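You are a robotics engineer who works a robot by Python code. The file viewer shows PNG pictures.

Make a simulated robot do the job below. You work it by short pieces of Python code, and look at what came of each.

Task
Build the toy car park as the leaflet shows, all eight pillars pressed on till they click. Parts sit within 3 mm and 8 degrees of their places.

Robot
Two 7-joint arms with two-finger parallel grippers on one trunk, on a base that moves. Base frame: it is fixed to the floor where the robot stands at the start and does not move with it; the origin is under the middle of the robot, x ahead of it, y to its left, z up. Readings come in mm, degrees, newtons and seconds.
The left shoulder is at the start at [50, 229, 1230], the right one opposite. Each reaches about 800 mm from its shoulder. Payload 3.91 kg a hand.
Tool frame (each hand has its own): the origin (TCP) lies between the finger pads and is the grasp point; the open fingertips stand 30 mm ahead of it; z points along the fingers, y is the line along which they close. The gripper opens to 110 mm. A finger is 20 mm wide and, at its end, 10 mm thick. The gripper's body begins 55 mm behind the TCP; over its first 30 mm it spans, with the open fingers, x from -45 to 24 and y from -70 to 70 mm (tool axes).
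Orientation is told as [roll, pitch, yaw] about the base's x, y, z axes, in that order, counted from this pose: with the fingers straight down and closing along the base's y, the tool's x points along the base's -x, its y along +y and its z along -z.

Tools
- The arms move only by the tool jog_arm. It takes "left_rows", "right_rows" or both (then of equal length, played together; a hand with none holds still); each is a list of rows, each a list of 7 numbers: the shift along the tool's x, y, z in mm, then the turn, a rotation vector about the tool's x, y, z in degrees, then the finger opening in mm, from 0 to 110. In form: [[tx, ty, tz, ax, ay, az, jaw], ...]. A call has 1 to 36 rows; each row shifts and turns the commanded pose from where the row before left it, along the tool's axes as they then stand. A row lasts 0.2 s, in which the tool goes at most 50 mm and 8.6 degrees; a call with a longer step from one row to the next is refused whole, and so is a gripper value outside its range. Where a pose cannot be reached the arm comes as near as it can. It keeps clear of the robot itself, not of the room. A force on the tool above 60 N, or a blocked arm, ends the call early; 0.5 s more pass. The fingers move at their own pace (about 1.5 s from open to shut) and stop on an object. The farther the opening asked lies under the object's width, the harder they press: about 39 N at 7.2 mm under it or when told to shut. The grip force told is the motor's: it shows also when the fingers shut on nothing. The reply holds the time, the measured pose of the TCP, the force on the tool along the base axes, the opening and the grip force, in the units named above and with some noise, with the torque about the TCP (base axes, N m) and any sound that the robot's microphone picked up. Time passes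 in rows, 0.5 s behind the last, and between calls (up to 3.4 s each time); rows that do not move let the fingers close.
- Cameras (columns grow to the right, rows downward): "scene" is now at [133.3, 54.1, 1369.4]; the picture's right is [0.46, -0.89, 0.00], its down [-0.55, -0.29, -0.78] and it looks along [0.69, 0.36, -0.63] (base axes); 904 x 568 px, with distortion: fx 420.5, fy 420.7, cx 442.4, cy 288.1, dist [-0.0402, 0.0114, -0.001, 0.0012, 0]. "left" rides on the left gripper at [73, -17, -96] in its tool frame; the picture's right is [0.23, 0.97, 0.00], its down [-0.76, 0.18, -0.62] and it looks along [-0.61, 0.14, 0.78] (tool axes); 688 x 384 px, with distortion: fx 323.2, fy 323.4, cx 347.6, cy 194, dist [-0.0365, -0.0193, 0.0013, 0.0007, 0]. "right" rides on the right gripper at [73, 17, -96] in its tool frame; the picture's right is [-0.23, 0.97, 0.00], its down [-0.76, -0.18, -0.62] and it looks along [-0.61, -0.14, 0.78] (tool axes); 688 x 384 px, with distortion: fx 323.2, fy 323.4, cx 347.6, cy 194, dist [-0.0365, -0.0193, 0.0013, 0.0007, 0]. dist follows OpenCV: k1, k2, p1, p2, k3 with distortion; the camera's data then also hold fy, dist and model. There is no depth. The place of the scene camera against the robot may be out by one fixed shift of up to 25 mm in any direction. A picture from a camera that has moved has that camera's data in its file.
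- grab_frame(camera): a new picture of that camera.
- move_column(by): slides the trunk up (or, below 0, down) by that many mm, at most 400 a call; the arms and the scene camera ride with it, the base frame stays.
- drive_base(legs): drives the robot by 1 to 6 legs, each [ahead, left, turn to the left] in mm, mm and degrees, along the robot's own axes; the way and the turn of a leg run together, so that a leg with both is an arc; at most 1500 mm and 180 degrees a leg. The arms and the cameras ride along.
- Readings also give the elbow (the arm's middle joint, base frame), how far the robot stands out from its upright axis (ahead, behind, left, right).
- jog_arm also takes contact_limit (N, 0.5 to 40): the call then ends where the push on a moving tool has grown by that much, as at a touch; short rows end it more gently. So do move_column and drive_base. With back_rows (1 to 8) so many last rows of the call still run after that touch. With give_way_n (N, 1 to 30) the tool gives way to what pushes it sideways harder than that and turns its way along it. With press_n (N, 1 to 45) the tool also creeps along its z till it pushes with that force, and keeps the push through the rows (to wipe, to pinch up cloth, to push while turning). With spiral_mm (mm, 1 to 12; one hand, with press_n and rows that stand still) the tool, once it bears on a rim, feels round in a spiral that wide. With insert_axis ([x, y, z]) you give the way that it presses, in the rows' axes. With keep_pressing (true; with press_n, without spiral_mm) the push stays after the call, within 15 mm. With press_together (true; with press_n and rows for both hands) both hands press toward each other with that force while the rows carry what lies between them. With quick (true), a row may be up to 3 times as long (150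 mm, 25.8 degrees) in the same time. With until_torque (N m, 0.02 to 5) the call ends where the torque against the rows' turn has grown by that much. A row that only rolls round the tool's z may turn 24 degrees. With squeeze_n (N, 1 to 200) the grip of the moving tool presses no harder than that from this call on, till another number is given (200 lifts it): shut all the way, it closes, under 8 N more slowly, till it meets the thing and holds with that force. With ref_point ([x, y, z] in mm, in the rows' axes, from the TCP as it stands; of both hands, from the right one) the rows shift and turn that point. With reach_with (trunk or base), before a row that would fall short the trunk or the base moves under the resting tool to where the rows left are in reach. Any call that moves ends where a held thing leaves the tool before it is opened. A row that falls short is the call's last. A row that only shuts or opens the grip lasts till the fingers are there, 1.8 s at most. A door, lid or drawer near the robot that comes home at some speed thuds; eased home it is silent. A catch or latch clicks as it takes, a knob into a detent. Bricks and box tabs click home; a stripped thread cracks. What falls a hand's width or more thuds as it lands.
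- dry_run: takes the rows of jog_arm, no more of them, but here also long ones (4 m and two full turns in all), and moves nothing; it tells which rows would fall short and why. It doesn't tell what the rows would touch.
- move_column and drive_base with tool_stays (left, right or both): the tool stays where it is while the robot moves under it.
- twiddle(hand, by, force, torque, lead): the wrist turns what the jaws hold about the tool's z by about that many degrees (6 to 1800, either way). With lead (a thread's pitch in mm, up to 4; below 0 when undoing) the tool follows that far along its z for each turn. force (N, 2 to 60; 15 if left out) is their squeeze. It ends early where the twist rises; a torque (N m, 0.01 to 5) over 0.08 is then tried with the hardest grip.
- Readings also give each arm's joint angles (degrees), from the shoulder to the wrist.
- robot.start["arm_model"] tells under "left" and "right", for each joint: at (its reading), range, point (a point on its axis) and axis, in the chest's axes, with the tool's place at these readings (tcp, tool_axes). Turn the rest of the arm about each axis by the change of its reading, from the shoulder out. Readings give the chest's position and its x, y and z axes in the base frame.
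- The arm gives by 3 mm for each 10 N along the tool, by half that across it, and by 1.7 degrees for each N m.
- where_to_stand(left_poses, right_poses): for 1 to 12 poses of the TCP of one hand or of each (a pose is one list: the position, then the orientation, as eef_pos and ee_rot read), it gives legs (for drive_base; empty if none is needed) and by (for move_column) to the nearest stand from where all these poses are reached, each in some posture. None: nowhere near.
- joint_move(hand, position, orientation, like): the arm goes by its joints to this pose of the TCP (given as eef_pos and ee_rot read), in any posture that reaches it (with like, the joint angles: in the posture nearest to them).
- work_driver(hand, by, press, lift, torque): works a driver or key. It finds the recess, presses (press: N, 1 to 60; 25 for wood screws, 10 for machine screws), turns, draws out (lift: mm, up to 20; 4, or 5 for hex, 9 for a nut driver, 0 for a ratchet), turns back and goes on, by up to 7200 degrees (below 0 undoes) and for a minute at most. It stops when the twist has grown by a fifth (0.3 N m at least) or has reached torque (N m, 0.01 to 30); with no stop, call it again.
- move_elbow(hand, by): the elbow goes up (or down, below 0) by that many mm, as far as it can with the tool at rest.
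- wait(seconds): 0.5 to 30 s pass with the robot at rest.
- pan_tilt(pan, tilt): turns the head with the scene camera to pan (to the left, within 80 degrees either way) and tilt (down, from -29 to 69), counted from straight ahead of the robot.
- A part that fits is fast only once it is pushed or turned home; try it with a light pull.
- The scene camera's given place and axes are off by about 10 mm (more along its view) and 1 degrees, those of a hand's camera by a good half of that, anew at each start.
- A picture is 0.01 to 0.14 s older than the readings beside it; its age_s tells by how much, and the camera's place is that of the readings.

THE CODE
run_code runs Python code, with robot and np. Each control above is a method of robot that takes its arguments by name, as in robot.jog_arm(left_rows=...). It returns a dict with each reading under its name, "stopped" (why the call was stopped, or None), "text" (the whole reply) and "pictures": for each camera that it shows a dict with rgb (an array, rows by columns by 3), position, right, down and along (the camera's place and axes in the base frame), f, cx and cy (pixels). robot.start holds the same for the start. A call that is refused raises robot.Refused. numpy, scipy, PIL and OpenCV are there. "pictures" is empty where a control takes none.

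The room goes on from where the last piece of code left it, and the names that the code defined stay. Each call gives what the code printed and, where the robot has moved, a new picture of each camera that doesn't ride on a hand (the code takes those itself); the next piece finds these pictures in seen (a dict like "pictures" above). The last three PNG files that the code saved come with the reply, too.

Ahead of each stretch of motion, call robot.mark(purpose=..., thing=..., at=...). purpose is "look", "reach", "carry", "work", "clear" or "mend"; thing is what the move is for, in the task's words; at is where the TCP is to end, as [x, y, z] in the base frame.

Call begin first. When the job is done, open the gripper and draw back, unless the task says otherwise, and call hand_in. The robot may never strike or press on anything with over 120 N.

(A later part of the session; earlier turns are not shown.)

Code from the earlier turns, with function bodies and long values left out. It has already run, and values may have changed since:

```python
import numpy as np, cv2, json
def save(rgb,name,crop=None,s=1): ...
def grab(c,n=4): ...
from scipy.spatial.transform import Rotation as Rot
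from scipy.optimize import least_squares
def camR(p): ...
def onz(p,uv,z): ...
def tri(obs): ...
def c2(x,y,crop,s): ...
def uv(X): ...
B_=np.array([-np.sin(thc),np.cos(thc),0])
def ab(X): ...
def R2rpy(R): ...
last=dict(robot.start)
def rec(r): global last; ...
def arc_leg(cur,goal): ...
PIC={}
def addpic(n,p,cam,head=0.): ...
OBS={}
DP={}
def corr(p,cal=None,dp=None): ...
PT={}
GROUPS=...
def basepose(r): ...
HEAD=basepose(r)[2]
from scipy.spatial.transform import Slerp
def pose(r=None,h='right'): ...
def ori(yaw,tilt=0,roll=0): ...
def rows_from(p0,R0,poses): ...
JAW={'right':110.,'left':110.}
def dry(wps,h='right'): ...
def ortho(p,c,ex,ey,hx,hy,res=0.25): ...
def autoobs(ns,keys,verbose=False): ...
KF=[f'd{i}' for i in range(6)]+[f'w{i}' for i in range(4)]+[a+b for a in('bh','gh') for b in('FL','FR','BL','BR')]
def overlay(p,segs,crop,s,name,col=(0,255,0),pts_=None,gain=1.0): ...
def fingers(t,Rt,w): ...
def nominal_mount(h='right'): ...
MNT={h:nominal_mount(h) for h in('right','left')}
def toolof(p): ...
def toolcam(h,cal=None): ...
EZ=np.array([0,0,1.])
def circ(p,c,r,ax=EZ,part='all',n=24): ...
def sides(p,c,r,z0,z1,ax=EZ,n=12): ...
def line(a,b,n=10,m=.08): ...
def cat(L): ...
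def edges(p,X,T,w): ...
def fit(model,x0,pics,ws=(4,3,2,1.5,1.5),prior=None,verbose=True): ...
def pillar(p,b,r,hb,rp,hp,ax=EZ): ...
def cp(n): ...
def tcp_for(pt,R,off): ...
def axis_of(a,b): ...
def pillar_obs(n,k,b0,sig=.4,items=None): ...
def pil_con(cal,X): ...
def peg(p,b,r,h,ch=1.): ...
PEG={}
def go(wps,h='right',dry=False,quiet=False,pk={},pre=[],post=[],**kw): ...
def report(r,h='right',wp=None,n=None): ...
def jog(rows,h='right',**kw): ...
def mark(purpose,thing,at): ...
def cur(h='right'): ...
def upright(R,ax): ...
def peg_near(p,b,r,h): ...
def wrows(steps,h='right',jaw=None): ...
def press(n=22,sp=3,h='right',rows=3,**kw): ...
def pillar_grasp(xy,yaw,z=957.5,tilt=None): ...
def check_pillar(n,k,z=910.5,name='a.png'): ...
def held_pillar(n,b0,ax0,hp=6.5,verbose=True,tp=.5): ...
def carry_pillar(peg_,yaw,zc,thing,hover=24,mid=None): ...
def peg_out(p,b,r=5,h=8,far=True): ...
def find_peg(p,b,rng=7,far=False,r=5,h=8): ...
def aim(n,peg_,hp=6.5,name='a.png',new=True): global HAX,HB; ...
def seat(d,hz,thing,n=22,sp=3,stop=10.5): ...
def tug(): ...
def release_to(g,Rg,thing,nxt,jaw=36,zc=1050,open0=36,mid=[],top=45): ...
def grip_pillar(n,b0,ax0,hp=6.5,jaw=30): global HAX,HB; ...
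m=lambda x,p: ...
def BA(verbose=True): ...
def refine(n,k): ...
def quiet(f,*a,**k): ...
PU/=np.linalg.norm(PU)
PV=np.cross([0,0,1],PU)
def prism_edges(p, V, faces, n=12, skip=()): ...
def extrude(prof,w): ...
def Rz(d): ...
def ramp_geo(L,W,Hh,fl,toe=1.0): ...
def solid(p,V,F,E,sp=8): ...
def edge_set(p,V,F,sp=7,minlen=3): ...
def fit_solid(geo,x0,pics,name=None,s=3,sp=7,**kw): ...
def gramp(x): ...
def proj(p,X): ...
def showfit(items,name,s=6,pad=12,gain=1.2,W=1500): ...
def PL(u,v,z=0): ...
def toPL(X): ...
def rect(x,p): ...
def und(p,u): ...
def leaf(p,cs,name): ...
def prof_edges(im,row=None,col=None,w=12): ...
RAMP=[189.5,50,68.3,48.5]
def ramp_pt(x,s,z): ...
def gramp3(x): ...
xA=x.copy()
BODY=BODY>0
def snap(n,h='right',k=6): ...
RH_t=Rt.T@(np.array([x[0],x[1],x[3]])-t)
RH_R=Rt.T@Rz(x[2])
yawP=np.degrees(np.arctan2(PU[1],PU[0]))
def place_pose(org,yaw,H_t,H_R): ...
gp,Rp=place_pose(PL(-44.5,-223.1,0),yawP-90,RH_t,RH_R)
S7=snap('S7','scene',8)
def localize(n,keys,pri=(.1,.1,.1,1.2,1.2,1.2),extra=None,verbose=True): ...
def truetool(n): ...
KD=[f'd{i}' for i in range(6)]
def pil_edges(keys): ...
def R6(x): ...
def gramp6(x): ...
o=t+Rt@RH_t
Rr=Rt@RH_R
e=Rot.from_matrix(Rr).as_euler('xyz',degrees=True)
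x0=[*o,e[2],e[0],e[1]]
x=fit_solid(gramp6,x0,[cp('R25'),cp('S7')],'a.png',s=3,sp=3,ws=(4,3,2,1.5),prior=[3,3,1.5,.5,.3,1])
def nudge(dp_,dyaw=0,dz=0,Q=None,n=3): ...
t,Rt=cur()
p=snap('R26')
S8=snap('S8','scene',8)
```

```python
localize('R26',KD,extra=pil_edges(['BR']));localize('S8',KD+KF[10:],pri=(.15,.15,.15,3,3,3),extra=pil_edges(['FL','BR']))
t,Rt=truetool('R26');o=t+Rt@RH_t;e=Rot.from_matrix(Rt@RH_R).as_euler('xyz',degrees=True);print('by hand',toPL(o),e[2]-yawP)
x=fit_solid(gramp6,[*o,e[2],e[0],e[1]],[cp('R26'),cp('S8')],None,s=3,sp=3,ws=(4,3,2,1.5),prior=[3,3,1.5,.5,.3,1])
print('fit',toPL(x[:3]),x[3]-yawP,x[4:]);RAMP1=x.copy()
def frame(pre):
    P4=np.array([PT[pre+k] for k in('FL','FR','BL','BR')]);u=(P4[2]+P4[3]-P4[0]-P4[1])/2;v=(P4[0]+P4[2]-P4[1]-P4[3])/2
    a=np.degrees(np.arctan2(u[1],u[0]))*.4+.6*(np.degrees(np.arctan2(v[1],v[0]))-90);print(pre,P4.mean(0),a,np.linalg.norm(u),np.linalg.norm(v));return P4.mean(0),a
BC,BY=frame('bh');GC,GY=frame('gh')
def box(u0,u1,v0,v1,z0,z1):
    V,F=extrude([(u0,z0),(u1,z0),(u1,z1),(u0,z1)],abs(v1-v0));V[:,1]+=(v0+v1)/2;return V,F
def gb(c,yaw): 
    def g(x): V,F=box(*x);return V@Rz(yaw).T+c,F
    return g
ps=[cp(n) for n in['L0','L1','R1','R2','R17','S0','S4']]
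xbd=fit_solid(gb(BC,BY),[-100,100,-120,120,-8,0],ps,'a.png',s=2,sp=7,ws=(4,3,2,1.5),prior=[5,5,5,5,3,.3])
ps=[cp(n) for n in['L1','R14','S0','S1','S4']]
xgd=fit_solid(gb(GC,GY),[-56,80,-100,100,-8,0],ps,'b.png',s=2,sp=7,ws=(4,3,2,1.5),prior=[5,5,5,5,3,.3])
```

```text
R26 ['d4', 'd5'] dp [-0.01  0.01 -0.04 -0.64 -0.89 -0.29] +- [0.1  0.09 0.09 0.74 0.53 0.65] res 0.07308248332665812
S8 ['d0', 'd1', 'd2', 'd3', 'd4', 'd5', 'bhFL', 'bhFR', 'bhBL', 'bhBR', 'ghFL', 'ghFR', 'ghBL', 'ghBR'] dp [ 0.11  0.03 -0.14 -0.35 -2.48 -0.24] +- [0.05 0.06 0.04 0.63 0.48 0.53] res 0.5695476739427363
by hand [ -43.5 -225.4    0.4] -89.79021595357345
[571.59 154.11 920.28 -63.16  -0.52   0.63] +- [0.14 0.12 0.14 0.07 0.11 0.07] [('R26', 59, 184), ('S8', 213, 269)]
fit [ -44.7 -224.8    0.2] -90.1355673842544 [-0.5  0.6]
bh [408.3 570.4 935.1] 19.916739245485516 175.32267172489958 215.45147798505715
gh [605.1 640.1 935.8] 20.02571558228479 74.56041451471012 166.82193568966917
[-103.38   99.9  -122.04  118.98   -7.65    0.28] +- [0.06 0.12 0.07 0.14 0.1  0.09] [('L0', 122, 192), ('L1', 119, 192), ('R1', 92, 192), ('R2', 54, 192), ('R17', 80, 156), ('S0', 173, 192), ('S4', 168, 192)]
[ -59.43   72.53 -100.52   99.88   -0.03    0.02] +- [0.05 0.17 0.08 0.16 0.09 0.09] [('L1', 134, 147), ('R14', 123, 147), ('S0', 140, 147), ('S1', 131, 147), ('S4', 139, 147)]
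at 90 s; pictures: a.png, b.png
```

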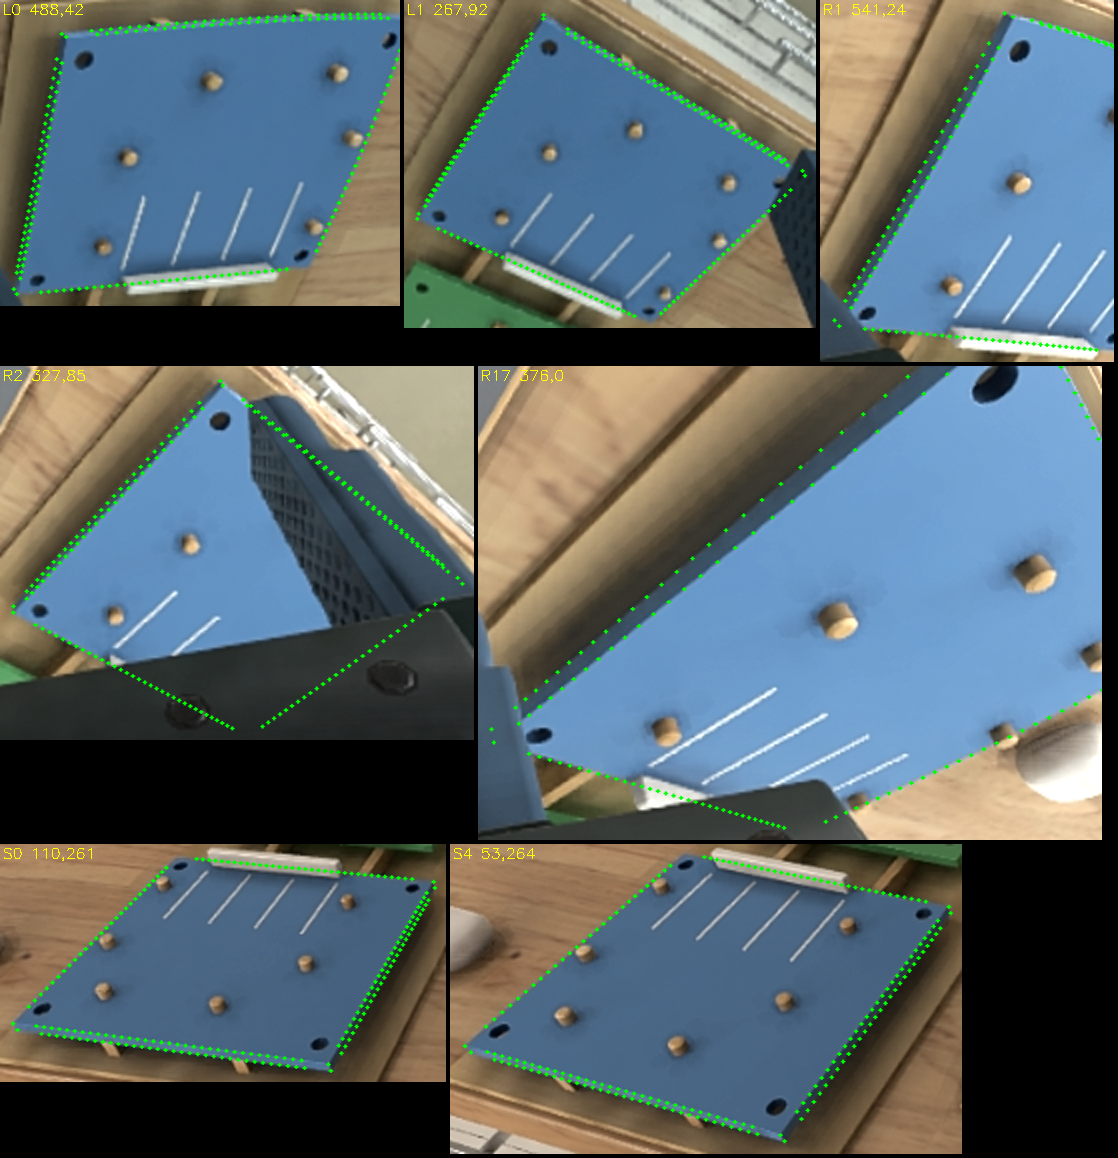

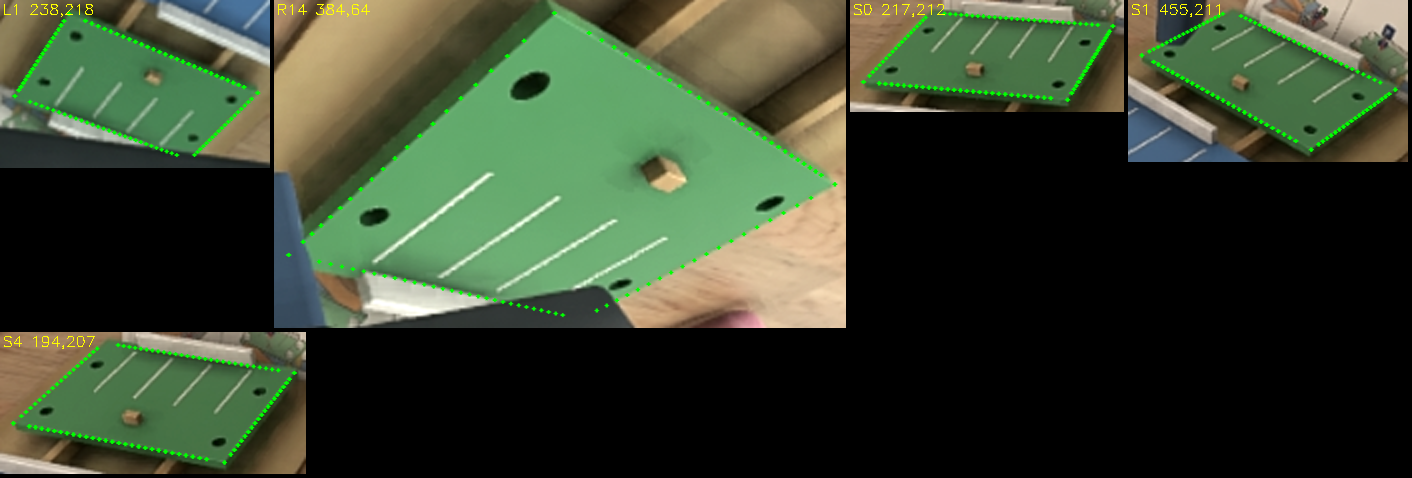

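```python
ps=[cp(n) for n in['L0','L1','R1','R17','S0','S1','S4']]
xbr=fit_solid(gb(BC,BY),[92,100,-40,80,0,14],ps,'a.png',s=5,sp=4,ws=(4,3,2,1.5),prior=[3,1,5,5,.3,3])
ps=[cp(n) for n in['L1','R14','S0','S1','S4']]
xgr=fit_solid(gb(GC,GY),[64.5,72.5,-60,60,0,14],ps,'b.png',s=5,sp=4,ws=(4,3,2,1.5),prior=[3,1,5,5,.3,3])
LF={'TR':tri([(cp('S1'),(818,137)),(cp('S4'),(485,69))]),'TL':tri([(cp('S1'),(572,83)),(cp('S4'),(262,54)),(cp('S0'),(266,77))]),
'BR':tri([(cp('S4'),(460,248)),(cp('S0'),(455,237)),(cp('R14'),(687-593.7,383-260.2)),(cp('R8'),(442,143.5))])}
for k,v in LF.items(): print(k,v[0],ab(v[0]),np.array(v[1]))
print('green rail ab',ab(GC+Rz(GY)@[68.5,0,0]))
BP={}
ini={'yBL':(406,323),'yFL':(295,438),'q1':(288,538),'q2':(515,566),'yFR':(691,482),'yBR':(774,360)}
items=[]
for k,u in ini.items():
    b=onz(cp('S0'),c2(*u,(90,200),4),939);ps=[cp(n) for n in['L0','L1','S4','S0']+(['R17'] if k in('yFR','yBR','q2') else [])+(['R1','R2'] if k in('yFR','yBR') else [])]
    m=lambda x,p:peg_out(p,np.array([x[0],x[1],BC[2]]))
    x=fit(m,b[:2],ps,ws=(3,2,1.5,1.5),verbose=False);BP[k]=Rz(-BY)@(np.array([*x,BC[2]])-BC);print(k,BP[k]);items+=[(p,m(x,p)[0]) for p in ps]
showfit(items,'c.png',s=6,pad=4)
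```

```text
[ 91.11  99.23 -40.61  78.94   1.03  14.55] +- [0.15 0.17 0.21 0.28 0.17 0.18] [('L0', 101, 104), ('L1', 100, 104), ('R1', 98, 104), ('R17', 15, 104), ('S0', 102, 104), ('S1', 101, 104), ('S4', 102, 104)]
[ 68.18  94.4  -60.43  56.29   2.96   3.41] +- [0.3  0.37 0.29 0.38 0.22 0.23] [('L1', 83, 102), ('R14', 42, 102), ('S0', 69, 102), ('S1', 85, 102), ('S4', 96, 102)]
TR [ 946.4  426.2 1174.3] [1034.    91.3 1174.3] [0.4 0.4]
TL [ 803.9  823.2 1171.6] [1029.9  513.1 1171.6] [0.2 0.2 0.4]
BR [806.  374.3 911.4] [884.3  88.4 911.4] [0.8 1.1 1.1 1. ]
green rail ab [850.4 406.5 935.8]
yBL [ 57.7 102.8   0. ]
yFL [-16.8 103.    0. ]
q1 [-67.2  69.6   0. ]
q2 [-67.4 -21.1   0. ]
yFR [-16.9 -64.3   0. ]
yBR [ 57.8 -64.3   0. ]
at 90 s; pictures: a.png, b.png, c.png
```

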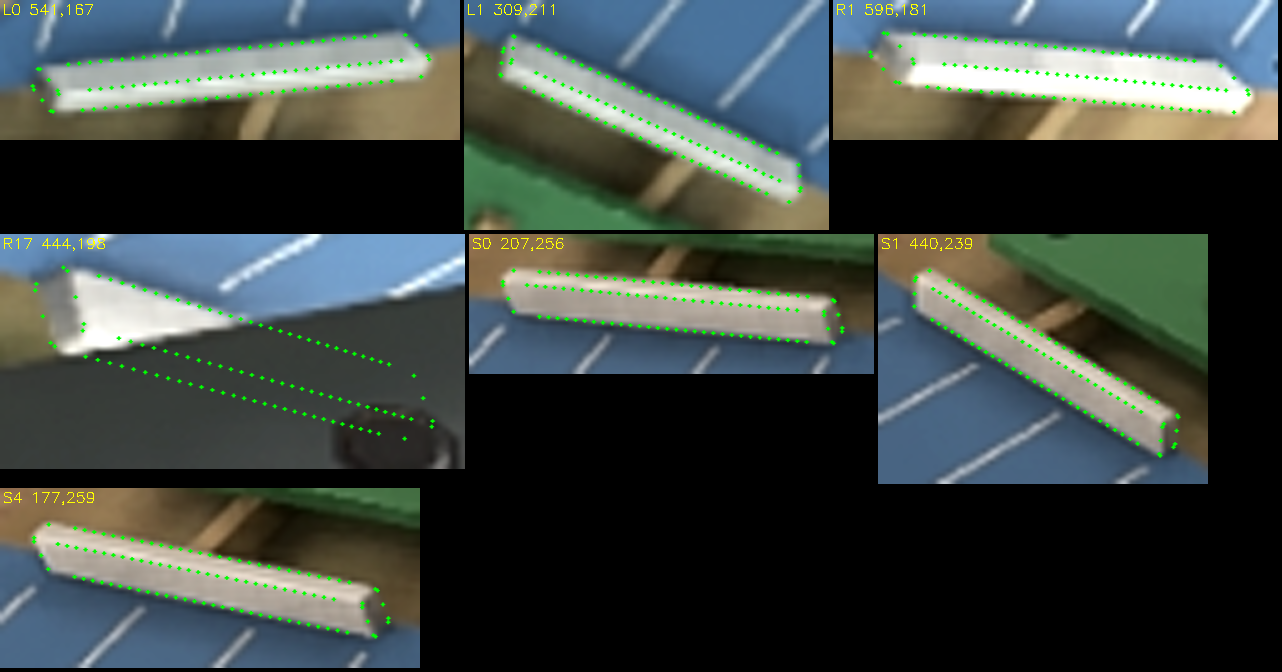

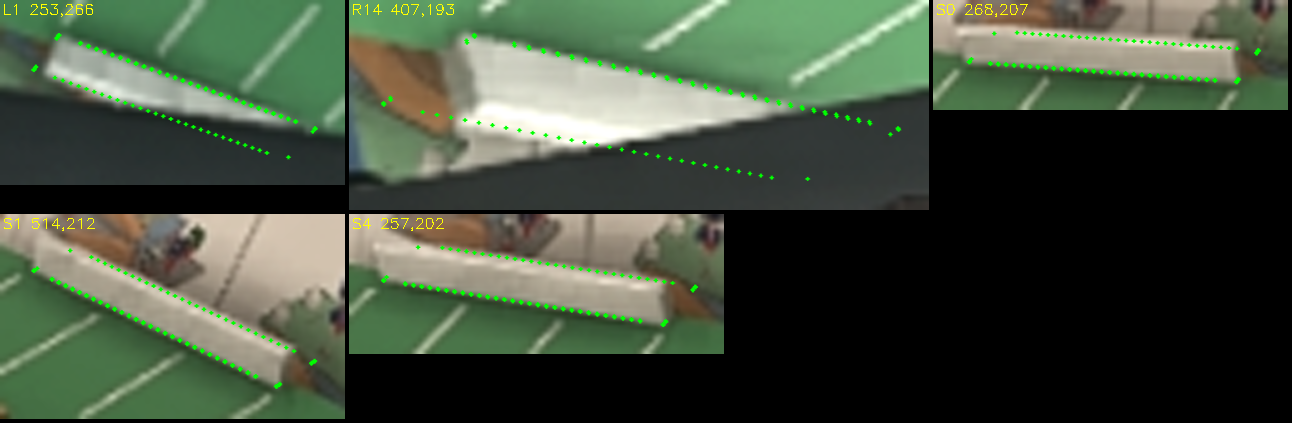

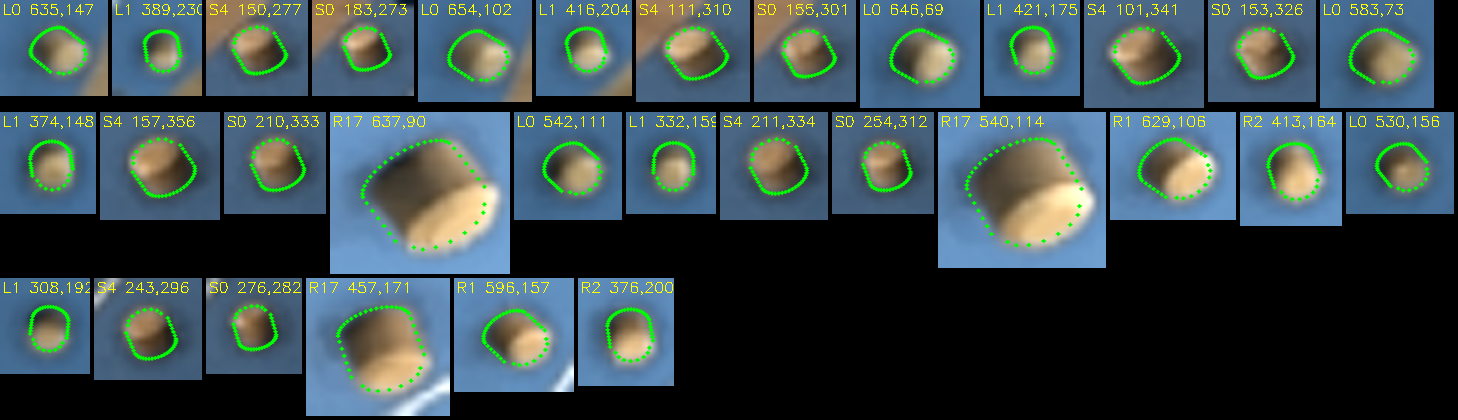

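```python
gB=BC+Rz(BY)@[95.2,0,0]+[0,0,31.5];RB=ori(BY-90,0);print(gB)
shift=200*B_
t,Rt=cur();mark('clear','ramp',[t[0],t[1],1050]);jog([[0,0,0,0,0,0,68]])
mark('reach','blue deck',gB)
go([(np.array([t[0],t[1],1055]),Rt,68),(np.array([*(gB-shift)[:2],1055]),RB,34)],pk=dict(v=44,blend=25,vend=10))
bp=basepose(last);S1pose=bp;print(bp)
leg=arc_leg(bp,[bp[0]+shift[0],bp[1]+shift[1],bp[2]]);print(leg)
r=rec(robot.drive_base(legs=[leg]));report(r);print(basepose(r),ab(basepose(r)[:2]));HEAD=basepose(r)[2]
p=snap('R27');save(p['rgb'],'a.png',None,2)
```

```text
[497.8 602.8 966.6]
t 91.0 stop None | pos [543.9, 213.8, 976.8] rot [0.1, -0.1, -62.8] F [-0.1, 0.1, 0.3] T [-0.02, 0.01, 0.01] w 67.7 g 0.1 q [64.5, 64.7, -73.5, 125.1, -102.7, 90.7, 10.7] elb [713.0, -37.1, 1171.2]
  cam-tool [544.1 214.3 977.2] [  0.1  -0.1 -62.8]
t 93.4 stop None | pos [563.9, 412.2, 1054.6] rot [0.0, -0.1, -69.8] F [0.1, -0.2, 0.1] T [0.01, -0.02, -0.02] w 33.7 g 0.0 q [80.5, 32.8, -70.9, 76.3, -101.3, 101.6, 0.2] elb [646.2, 127.1, 1190.3]
  cam-tool [ 563.7  412.3 1054.7] [  0.   -0.1 -69.8] rows 10 err [ 0.1 -1.7 -0.3] [-0.1 -0.1  0.3]
[177.1, -32.6, 69.15828965288988]
[153.11526035859126, 128.66902131173927, 0.0]
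t 95.6 stop None | pos [497.6, 601.4, 1055.2] rot [0.0, 0.0, -69.8] F [-0.8, -0.6, -0.2] T [0.02, -0.02, -0.04] w 33.7 g 0.0 q [80.4, 32.9, -70.9, 76.5, -101.4, 101.5, 0.2] elb [579.0, 320.7, 1189.1]
  cam-tool [ 497.7  601.  1055.1] [  0.   -0.1 -69.8]
[111.4, 155.4, 69.16899938372724] [156.3 110.1   0. ]
at 96 s; pictures: scene, a.png
```

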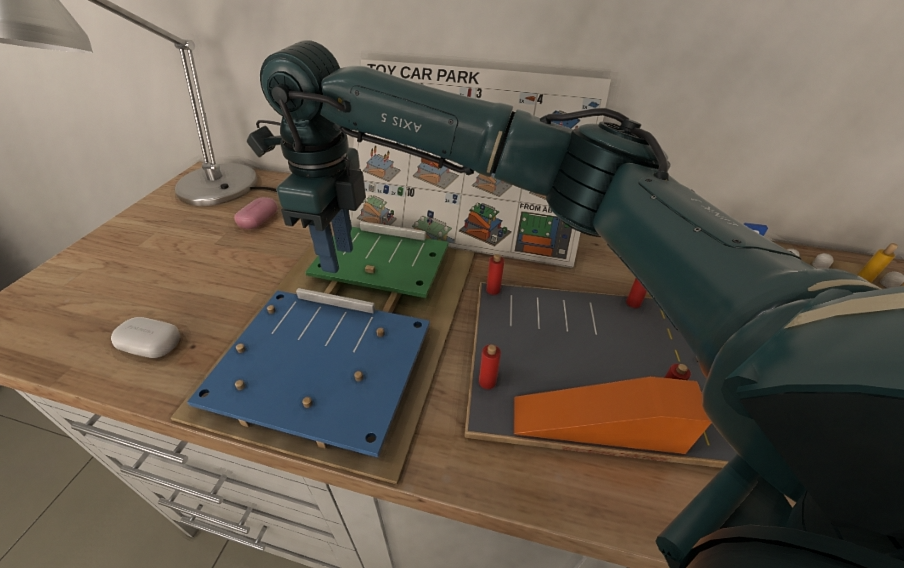

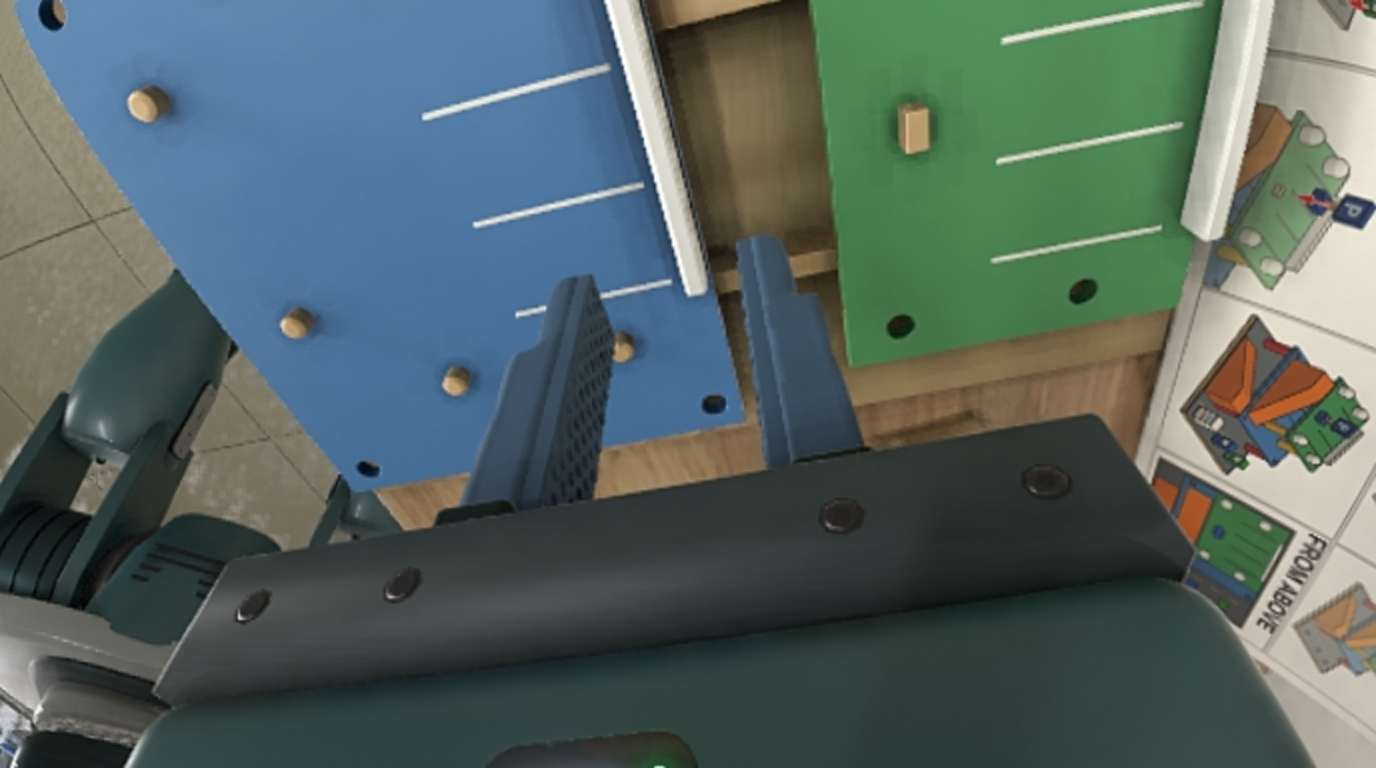

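```python
S9=snap('S9','scene',8)
autoobs(['R27','S9'],KF)
def DB(x): return BC+Rz(BY)@np.array(x,float)
for k in BP:
    for n in ['L0','L1','R27','S9']+(['R17'] if k in('yFR','yBR','q2') else [])+(['R1','R2'] if k in('yFR','yBR') else []):
        if n=='R27' and k in('yBL','yFL','yBR'): continue
        p=cp(n);b=DB(BP[k]);x=fit(lambda x,p:peg_out(p,np.array([*x,b[2]]),5,8.5),b[:2],[p],ws=(3,2,1.5,1.5),prior=[2,2],verbose=False)
        OBS[(n,'bp'+k)]=(*proj(p,[*x,b[2]])[0],.5)
GROUPS['bh']=lambda k:k.startswith(('bh','bp','gh'))
GROUPS.pop('gh',None)
for n,ks in[('R25',KD),('R26',KD),('S7',KD),('S8',KD)]: quiet(autoobs,[n],ks)
SD=BA()
BC,BY=frame('bh');GC,GY=frame('gh')
for k in BP: BP[k]=Rz(-BY)@(PT['bp'+k]-BC);print(k,BP[k])
for k in PEG: PEG[k]=PT['p'+k].copy()
O_=PEG['FL'].copy();PU=PT['d5']-PT['d0'];PU[2]=0;PU/=np.linalg.norm(PU);PV=np.cross([0,0,1],PU);yawP=np.degrees(np.arctan2(PU[1],PU[0]));print(yawP)
for k in PEG: print(k,PEG[k],toPL(PEG[k]))
for k in('FL','FR','BL','BR'): print(k,Rz(-BY)@(PT['bh'+k]-BC),Rz(-GY)@(PT['gh'+k]-GC))
ps=[cp(n) for n in['L0','L1','R1','R27','S9']]
xbr=fit_solid(gb(BC,BY),[91.1,99.2,-40.6,79,0,14],ps,'a.png',s=4,sp=4,ws=(2,1.5,1.5),prior=[1,1,2,2,.1,1])
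xbd=fit_solid(gb(BC,BY),[-102.5,100,-121,120,-8,0],[cp(n) for n in['L0','L1','R1','R27','S9','R17']],None,ws=(2,1.5,1.5),prior=[2,2,2,2,.3,.1])
xgr=fit_solid(gb(GC,GY),[64.5,72.5,-60,60,0,14],[cp(n) for n in['R27','S9','R14','L1']],'b.png',s=4,sp=4,ws=(3,2,1.5),prior=[2,2,2,2,.1,.3])
```

```text
R27 ['bhFR', 'bhBR', 'ghFR', 'ghBR']
S9 ['d3', 'd4', 'd5', 'bhFL', 'bhFR', 'bhBL', 'bhBR', 'ghFR', 'ghBR']
scene [-0.24  0.1  -0.48  2.18  0.38 -4.61  2.67 -1.27  3.46] +- [0.08 0.07 0.06 1.08 4.64 4.07 1.04 0.99 6.1 ]
left [ 0.47  0.11  0.23  5.02 -2.44  2.29] +- [0.12 0.11 0.09 1.07 1.22 0.96]
right [ -0.18   0.72   0.5    3.47   2.39 -10.79] +- [0.08 0.06 0.05 0.23 0.27 0.33]
L0 21 rms 0.40 dp [-0.01  0.04 -0.03 -0.2   0.07 -0.15] []
L1 22 rms 0.70 dp [ 0.03 -0.01  0.03 -0.09  0.2   0.01] [('bpq2', 1.7), ('bpyFR', 2.2)]
R0 3 rms 0.10 dp [ 0.01 -0.04 -0.02  0.26 -0.09  0.31] []
R1 25 rms 0.58 dp [-0.02 -0.05  0.03 -0.24  0.51  1.47] [('Y4', 1.8)]
R12 2 rms 0.09 dp [-0.01  0.01 -0.02 -0.26 -0.96  0.02] []
R14 5 rms 0.20 dp [ 0.02 -0.   -0.02  0.03  0.29 -0.45] []
R15 4 rms 0.23 dp [ 0.02 -0.02  0.    0.    0.34 -0.3 ] []
R17 5 rms 0.32 dp [ 0.06  0.07 -0.07 -0.58  0.02  0.36] []
R18 2 rms 0.07 dp [-0.01 -0.   -0.    0.11 -0.16  0.12] []
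R2 15 rms 0.34 dp [ 0.02  0.   -0.02 -0.38  0.56  1.39] []
R22 6 rms 0.28 dp [ 0.09  0.02 -0.06 -0.13 -2.27  0.03] []
R25 4 rms 0.07 dp [ 0.02  0.01 -0.   -0.11  0.23 -0.3 ] []
R26 2 rms 0.06 dp [-0.03  0.03 -0.06 -0.59 -1.13 -0.34] []
R27 7 rms 1.75 dp [ 0.11  0.05  0.2   0.36  1.4  -0.4 ] [('bhFR', 2.0), ('bpq1', 3.7)]
R3 17 rms 0.41 dp [-0.07  0.01 -0.   -0.33  0.64  0.25] []
R4 17 rms 0.50 dp [ 0.03  0.01  0.03  0.01  0.49 -0.23] [('Y4', 1.5)]
R5 10 rms 0.56 dp [ 0.08  0.04 -0.02  0.13  0.76 -1.14] []
R6 4 rms 0.11 dp [-0.03 -0.01  0.01  0.56 -0.52  0.03] []
R8 2 rms 0.19 dp [ 0.    0.02 -0.02 -0.42 -0.28 -0.55] []
S0 23 rms 0.23 dp [ 0.09  0.01  0.12  0.32  2.38 -0.51] []
S1 14 rms 0.23 dp [-0.1  -0.05 -0.09  1.3  -2.02 -0.42] []
S2 25 rms 0.45 dp [ 0.08 -0.09  0.16  0.65  4.12 -0.62] []
S3 12 rms 0.17 dp [-0.02 -0.05  0.06  0.51 -0.18  0.38] []
S4 18 rms 0.17 dp [ 0.   -0.02  0.04  1.19 -0.45  0.06] []
S6 14 rms 0.26 dp [ 0.02  0.01 -0.04  0.25 -1.73  0.92] []
S7 6 rms 0.15 dp [-0.07  0.01 -0.07 -0.39 -1.02 -0.11] []
S8 6 rms 0.15 dp [-0.07  0.02 -0.07  0.03 -0.85 -0.31] []
S9 15 rms 0.52 dp [ 0.04  0.04 -0.11 -0.1   0.29  0.63] []
bh [408.1 569.3 936.5] 19.795467017352824 174.58393592334676 215.44651430638953
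gh [604.5 638.8 936.5] 19.91405123301231 74.23314487830076 166.82963082712226
yBL [ 57.3 102.6  -0. ]
yFL [-16.9 102.6  -0. ]
q1 [-66.5  71.7  -0.1]
q2 [-66.8 -20.2  -0. ]
yFR [-16.3 -63.6  -0.1]
yBR [ 57.7 -64.3  -0. ]
27.000200580703677
FL [509.6 375.  920.2] [0. 0. 0.]
r1 [519.4 256.8 920.2] [ -44.9 -109.7    0. ]
r2 [560.7 176.  920.2] [ -44.8 -200.4    0. ]
FR [607.3 182.2 920.2] [  -0.5 -216.1    0. ]
BR [762.7 261.3 920.2] [ 173.9 -216.2   -0. ]
BL [664.6 452.8 920.2] [173.4  -1.    0. ]
FL [-87.4 107.9  -0. ] [-37.2  83.4  -0. ]
FR [ -87.2 -107.8    0. ] [-37.1 -83.4   0. ]
BL [ 87.3 107.5  -0. ] [37.2 83.4 -0. ]
BR [  87.3 -107.7    0. ] [ 37.1 -83.4   0. ]
[ 91.    98.55 -40.73  79.02   0.3   14.54] +- [0.05 0.05 0.17 0.23 0.08 0.08] [('L0', 99, 102), ('L1', 97, 102), ('R1', 98, 102), ('R27', 57, 97), ('S9', 99, 102)]
[-103.23   99.39 -121.78  119.03   -7.67    0.23] +- [0.05 0.06 0.05 0.11 0.08 0.05] [('L0', 121, 192), ('L1', 117, 192), ('R1', 91, 192), ('R27', 66, 162), ('S9', 148, 192), ('R17', 85, 156)]
[ 68.95  73.77 -60.14  58.16   0.08  13.28] +- [0.11 0.15 0.21 0.45 0.09 0.16] [('R27', 50, 102), ('S9', 39, 102), ('R14', 11, 102), ('L1', 40, 102)]
at 96 s; pictures: a.png, b.png
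```

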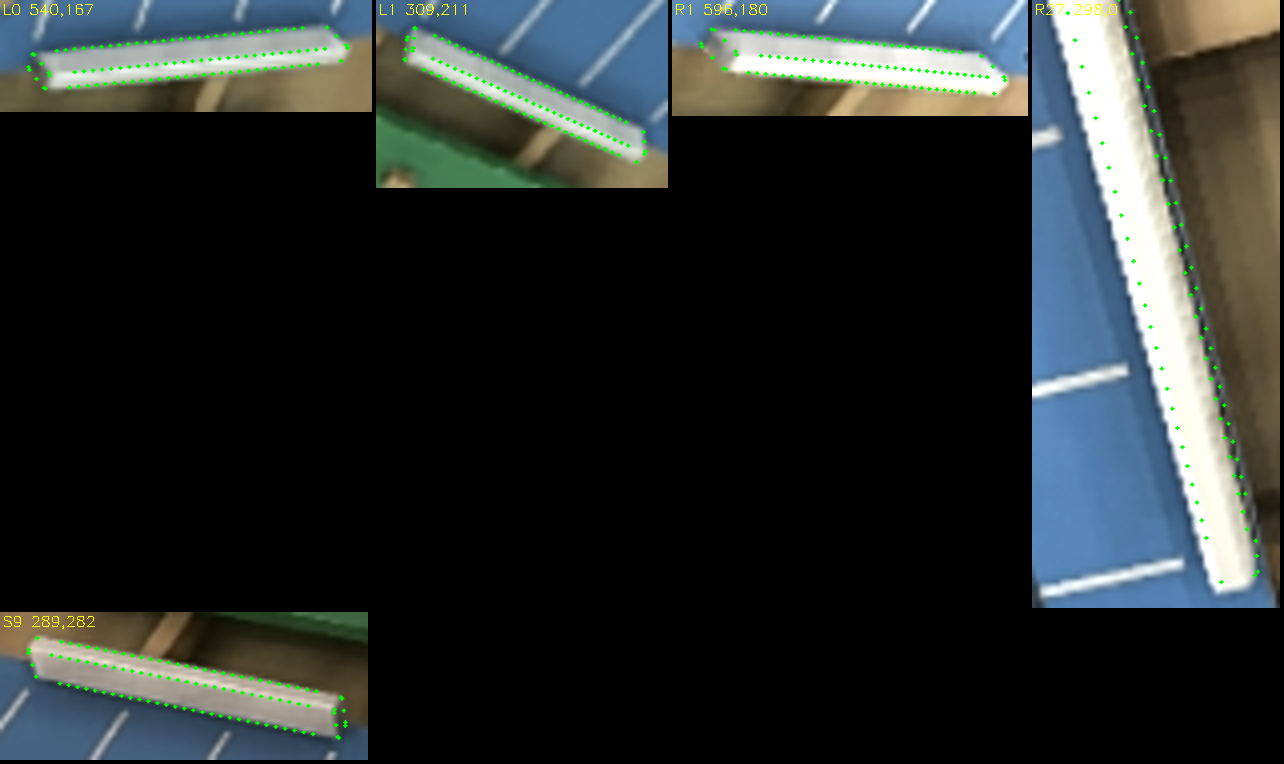

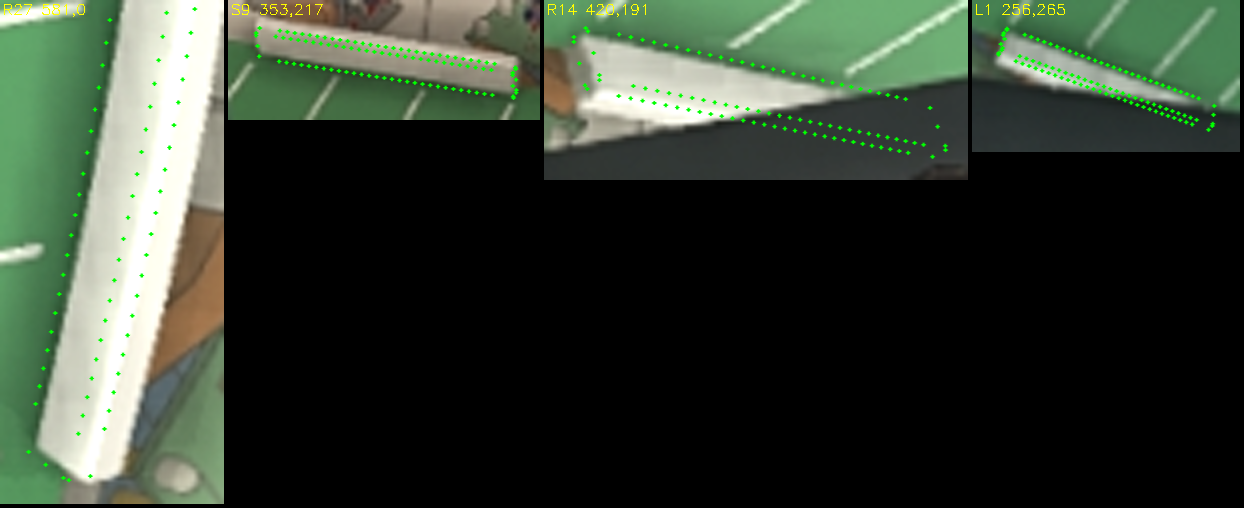

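```python
for key in [k for k in OBS if k[0]=='R27' and k[1].startswith('bp')]: del OBS[key]
SD=quiet(BA);BC,BY=frame('bh');GC,GY=frame('gh');print(DP['R27'])
for k in BP: BP[k]=Rz(-BY)@(PT['bp'+k]-BC);print(k,BP[k])
p=cp('R27')
X=np.vstack([peg_out(p,DB(BP[k]),5,8.5)[0][::2] for k in BP]+[circ(p,PT[k],6)[0] for k in KF[10:]]+[solid(p,*gb(BC,BY)([91,99,-40.7,79,0,14.5]),edge_set(p,*gb(BC,BY)([91,99,-40.7,79,0,14.5]),4))[0]])
showfit([(p,X)],'a.png',s=3,W=2200)
im,_,_=ortho(p,BC+Rz(BY)@[80,0,0],Rz(BY)@[0,-1,0],Rz(BY)@[-1,0,0],130,200,.3);save(im,'b.png')
```

```text
bh [408.1 568.3 936.8] 19.858128652701915 174.43194518469068 214.71551487550164
gh [604.4 638.3 936.8] 19.98539477901493 74.23734972232577 166.462832761673
[ 0.1 -0.  -0.   0.5  2.  -0.5]
yBL [ 57.1 102.1   0. ]
yFL [-17.1 101.8   0. ]
q1 [-67.2  68.8   0. ]
q2 [-67.  -20.7  -0. ]
yFR [-16.7 -63.9  -0. ]
yBR [ 57.5 -64.2   0. ]
at 96 s; pictures: a.png, b.png
```

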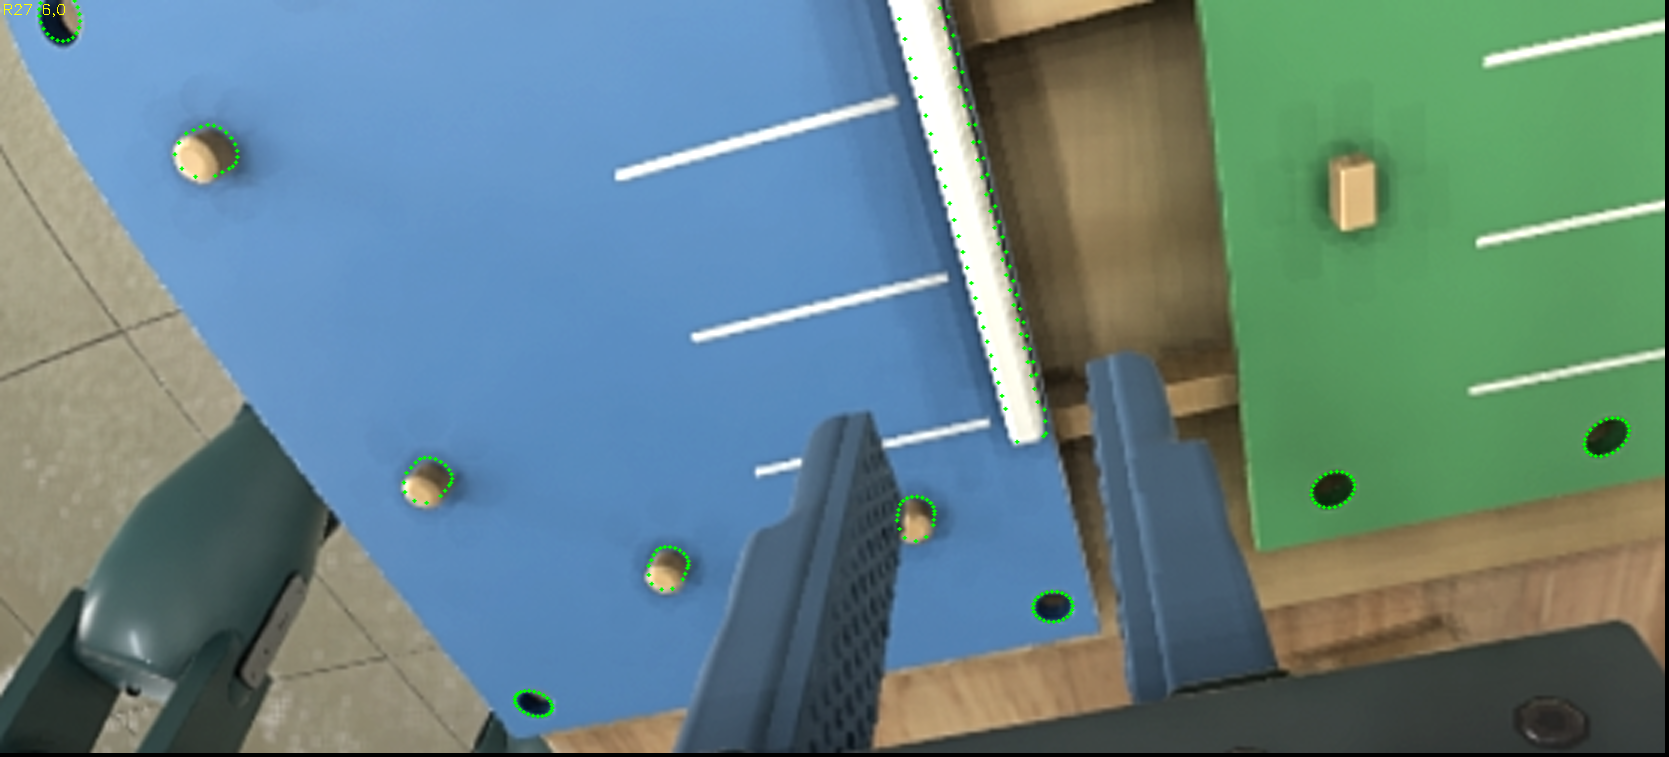

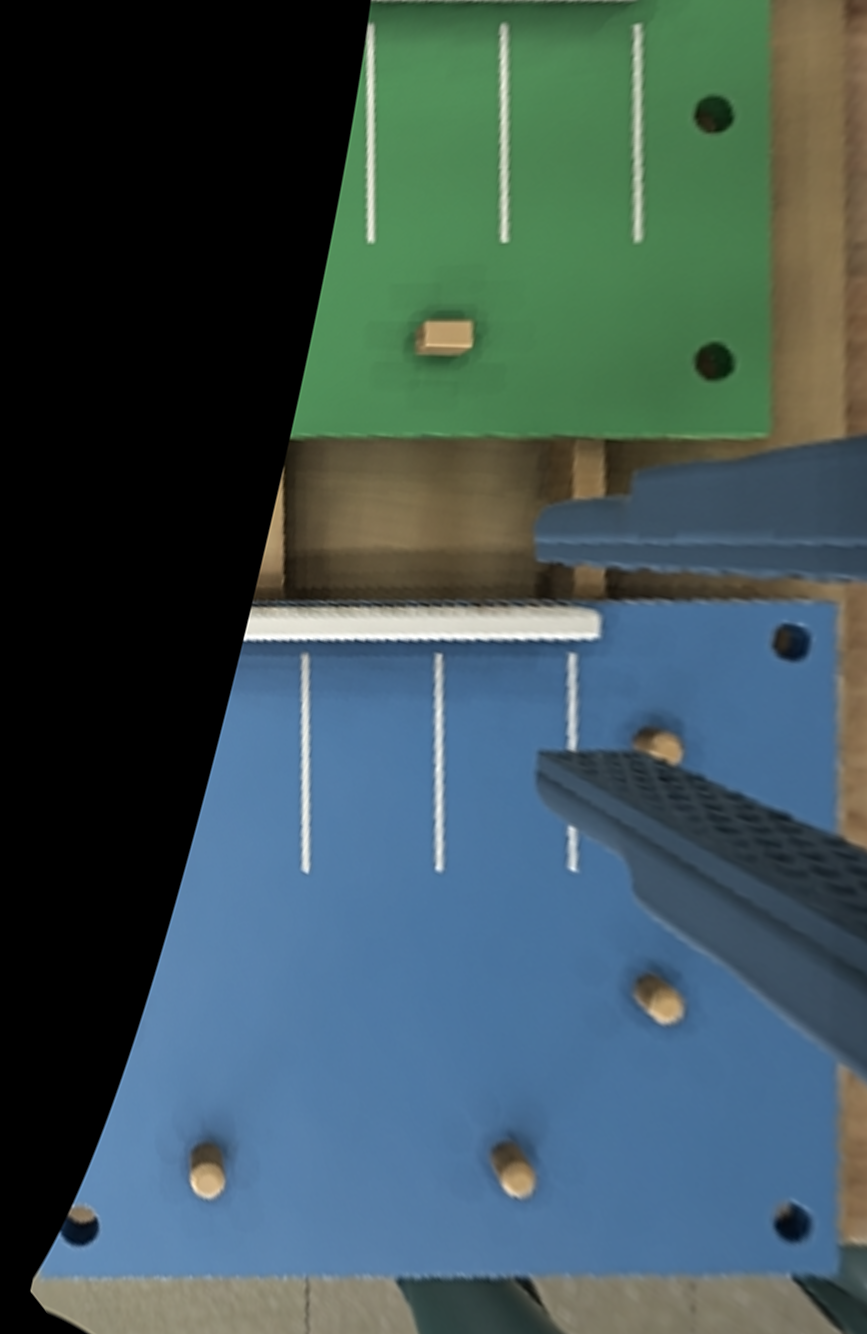

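```python
for k in PEG: PEG[k]=PT['p'+k].copy()
O_=PEG['FL'].copy();PU=PT['d5']-PT['d0'];PU[2]=0;PU/=np.linalg.norm(PU);PV=np.cross([0,0,1],PU);yawP=np.degrees(np.arctan2(PU[1],PU[0]));print(yawP)
for k in PEG: print(k,PEG[k],toPL(PEG[k]))
# white lines of both decks in their own frames
def lines_from(p,c,yaw,u0,u1,vs):
    out=[]
    for v in vs:
        im,X,ok=ortho(p,c+Rz(yaw)@[(u0+u1)/2,v,0],Rz(yaw)@[1,0,0],Rz(yaw)@[0,1,0],(u1-u0)/2+3,6,.1)
        s=im[...,0].astype(float);L=(X-c)@Rz(yaw);w=np.clip(s-np.median(s)-30,0,None);vv=(w*L[...,1]).sum()/w.sum()
        pr=s[np.abs(L[:,0,1]-vv)<.6].mean(0);i=np.where(pr>(np.median(pr)+np.median(s))/2)[0];out.append((L[0,i[0],0],L[0,i[-1],0],vv))
    return np.array(out)
print(lines_from(p,BC,BY,14,80,[38,-2,-42]));print(lines_from(cp('S9'),BC,BY,14,80,[78,38,-2,-42]))
print(lines_from(p,GC,GY,-2,64,[-21,-61]))
tt,Rtt=truetool('R27');t,Rt=cur()
gB=BC+Rz(BY)@[94.6,0,0]+[0,0,30];RB=ori(BY-90,0)
go([(gB+(t-tt)+[0,0,40],RB,30),(gB+(t-tt)+[0,0,5],RB,30)],pk=dict(v=28,acc=10,vend=5))
p=snap('R28');save(p['rgb'],'a.png',None,2)
```

```text
26.977281056285772
FL [509.5 374.6 920.3] [0. 0. 0.]
r1 [519.4 256.7 920.3] [ -44.7 -109.5    0. ]
r2 [560.7 176.  920.3] [ -44.4 -200.1    0. ]
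FR [607.2 182.2 920.3] [  -0.2 -215.7    0. ]
BR [762.8 261.4 920.3] [ 174.4 -215.8    0. ]
BL [664.6 452.8 920.3] [173.7  -0.6   0. ]
[[ 18.5  83.   38.5]
 [ 18.8  83.   -1.6]
 [ 18.8  83.  -41.6]]
[[ 19.1  83.   79.2]
 [ 18.7  83.   39. ]
 [ 18.7  83.   -1.1]
 [ 18.6  83.  -41.3]]
[[ -1.1  64.1 -20.3]
 [ -1.   64.2 -60.4]]
t 97.2 stop None | pos [497.2, 600.1, 972.0] rot [0.1, -0.1, -70.4] F [-0.5, -0.9, 1.4] T [0.02, 0.0, -0.01] w 29.8 g 0.2 q [72.8, 33.2, -73.8, 76.2, -105.6, 92.8, 0.2] elb [578.6, 311.5, 1151.1]
  cam-tool [496.8 599.6 972.3] [  0.1  -0.1 -70.4] rows 7 err [ 0.4  1.3 -0.1] [-0.1 -0.2 -0.2]
at 97 s; pictures: scene, a.png
```

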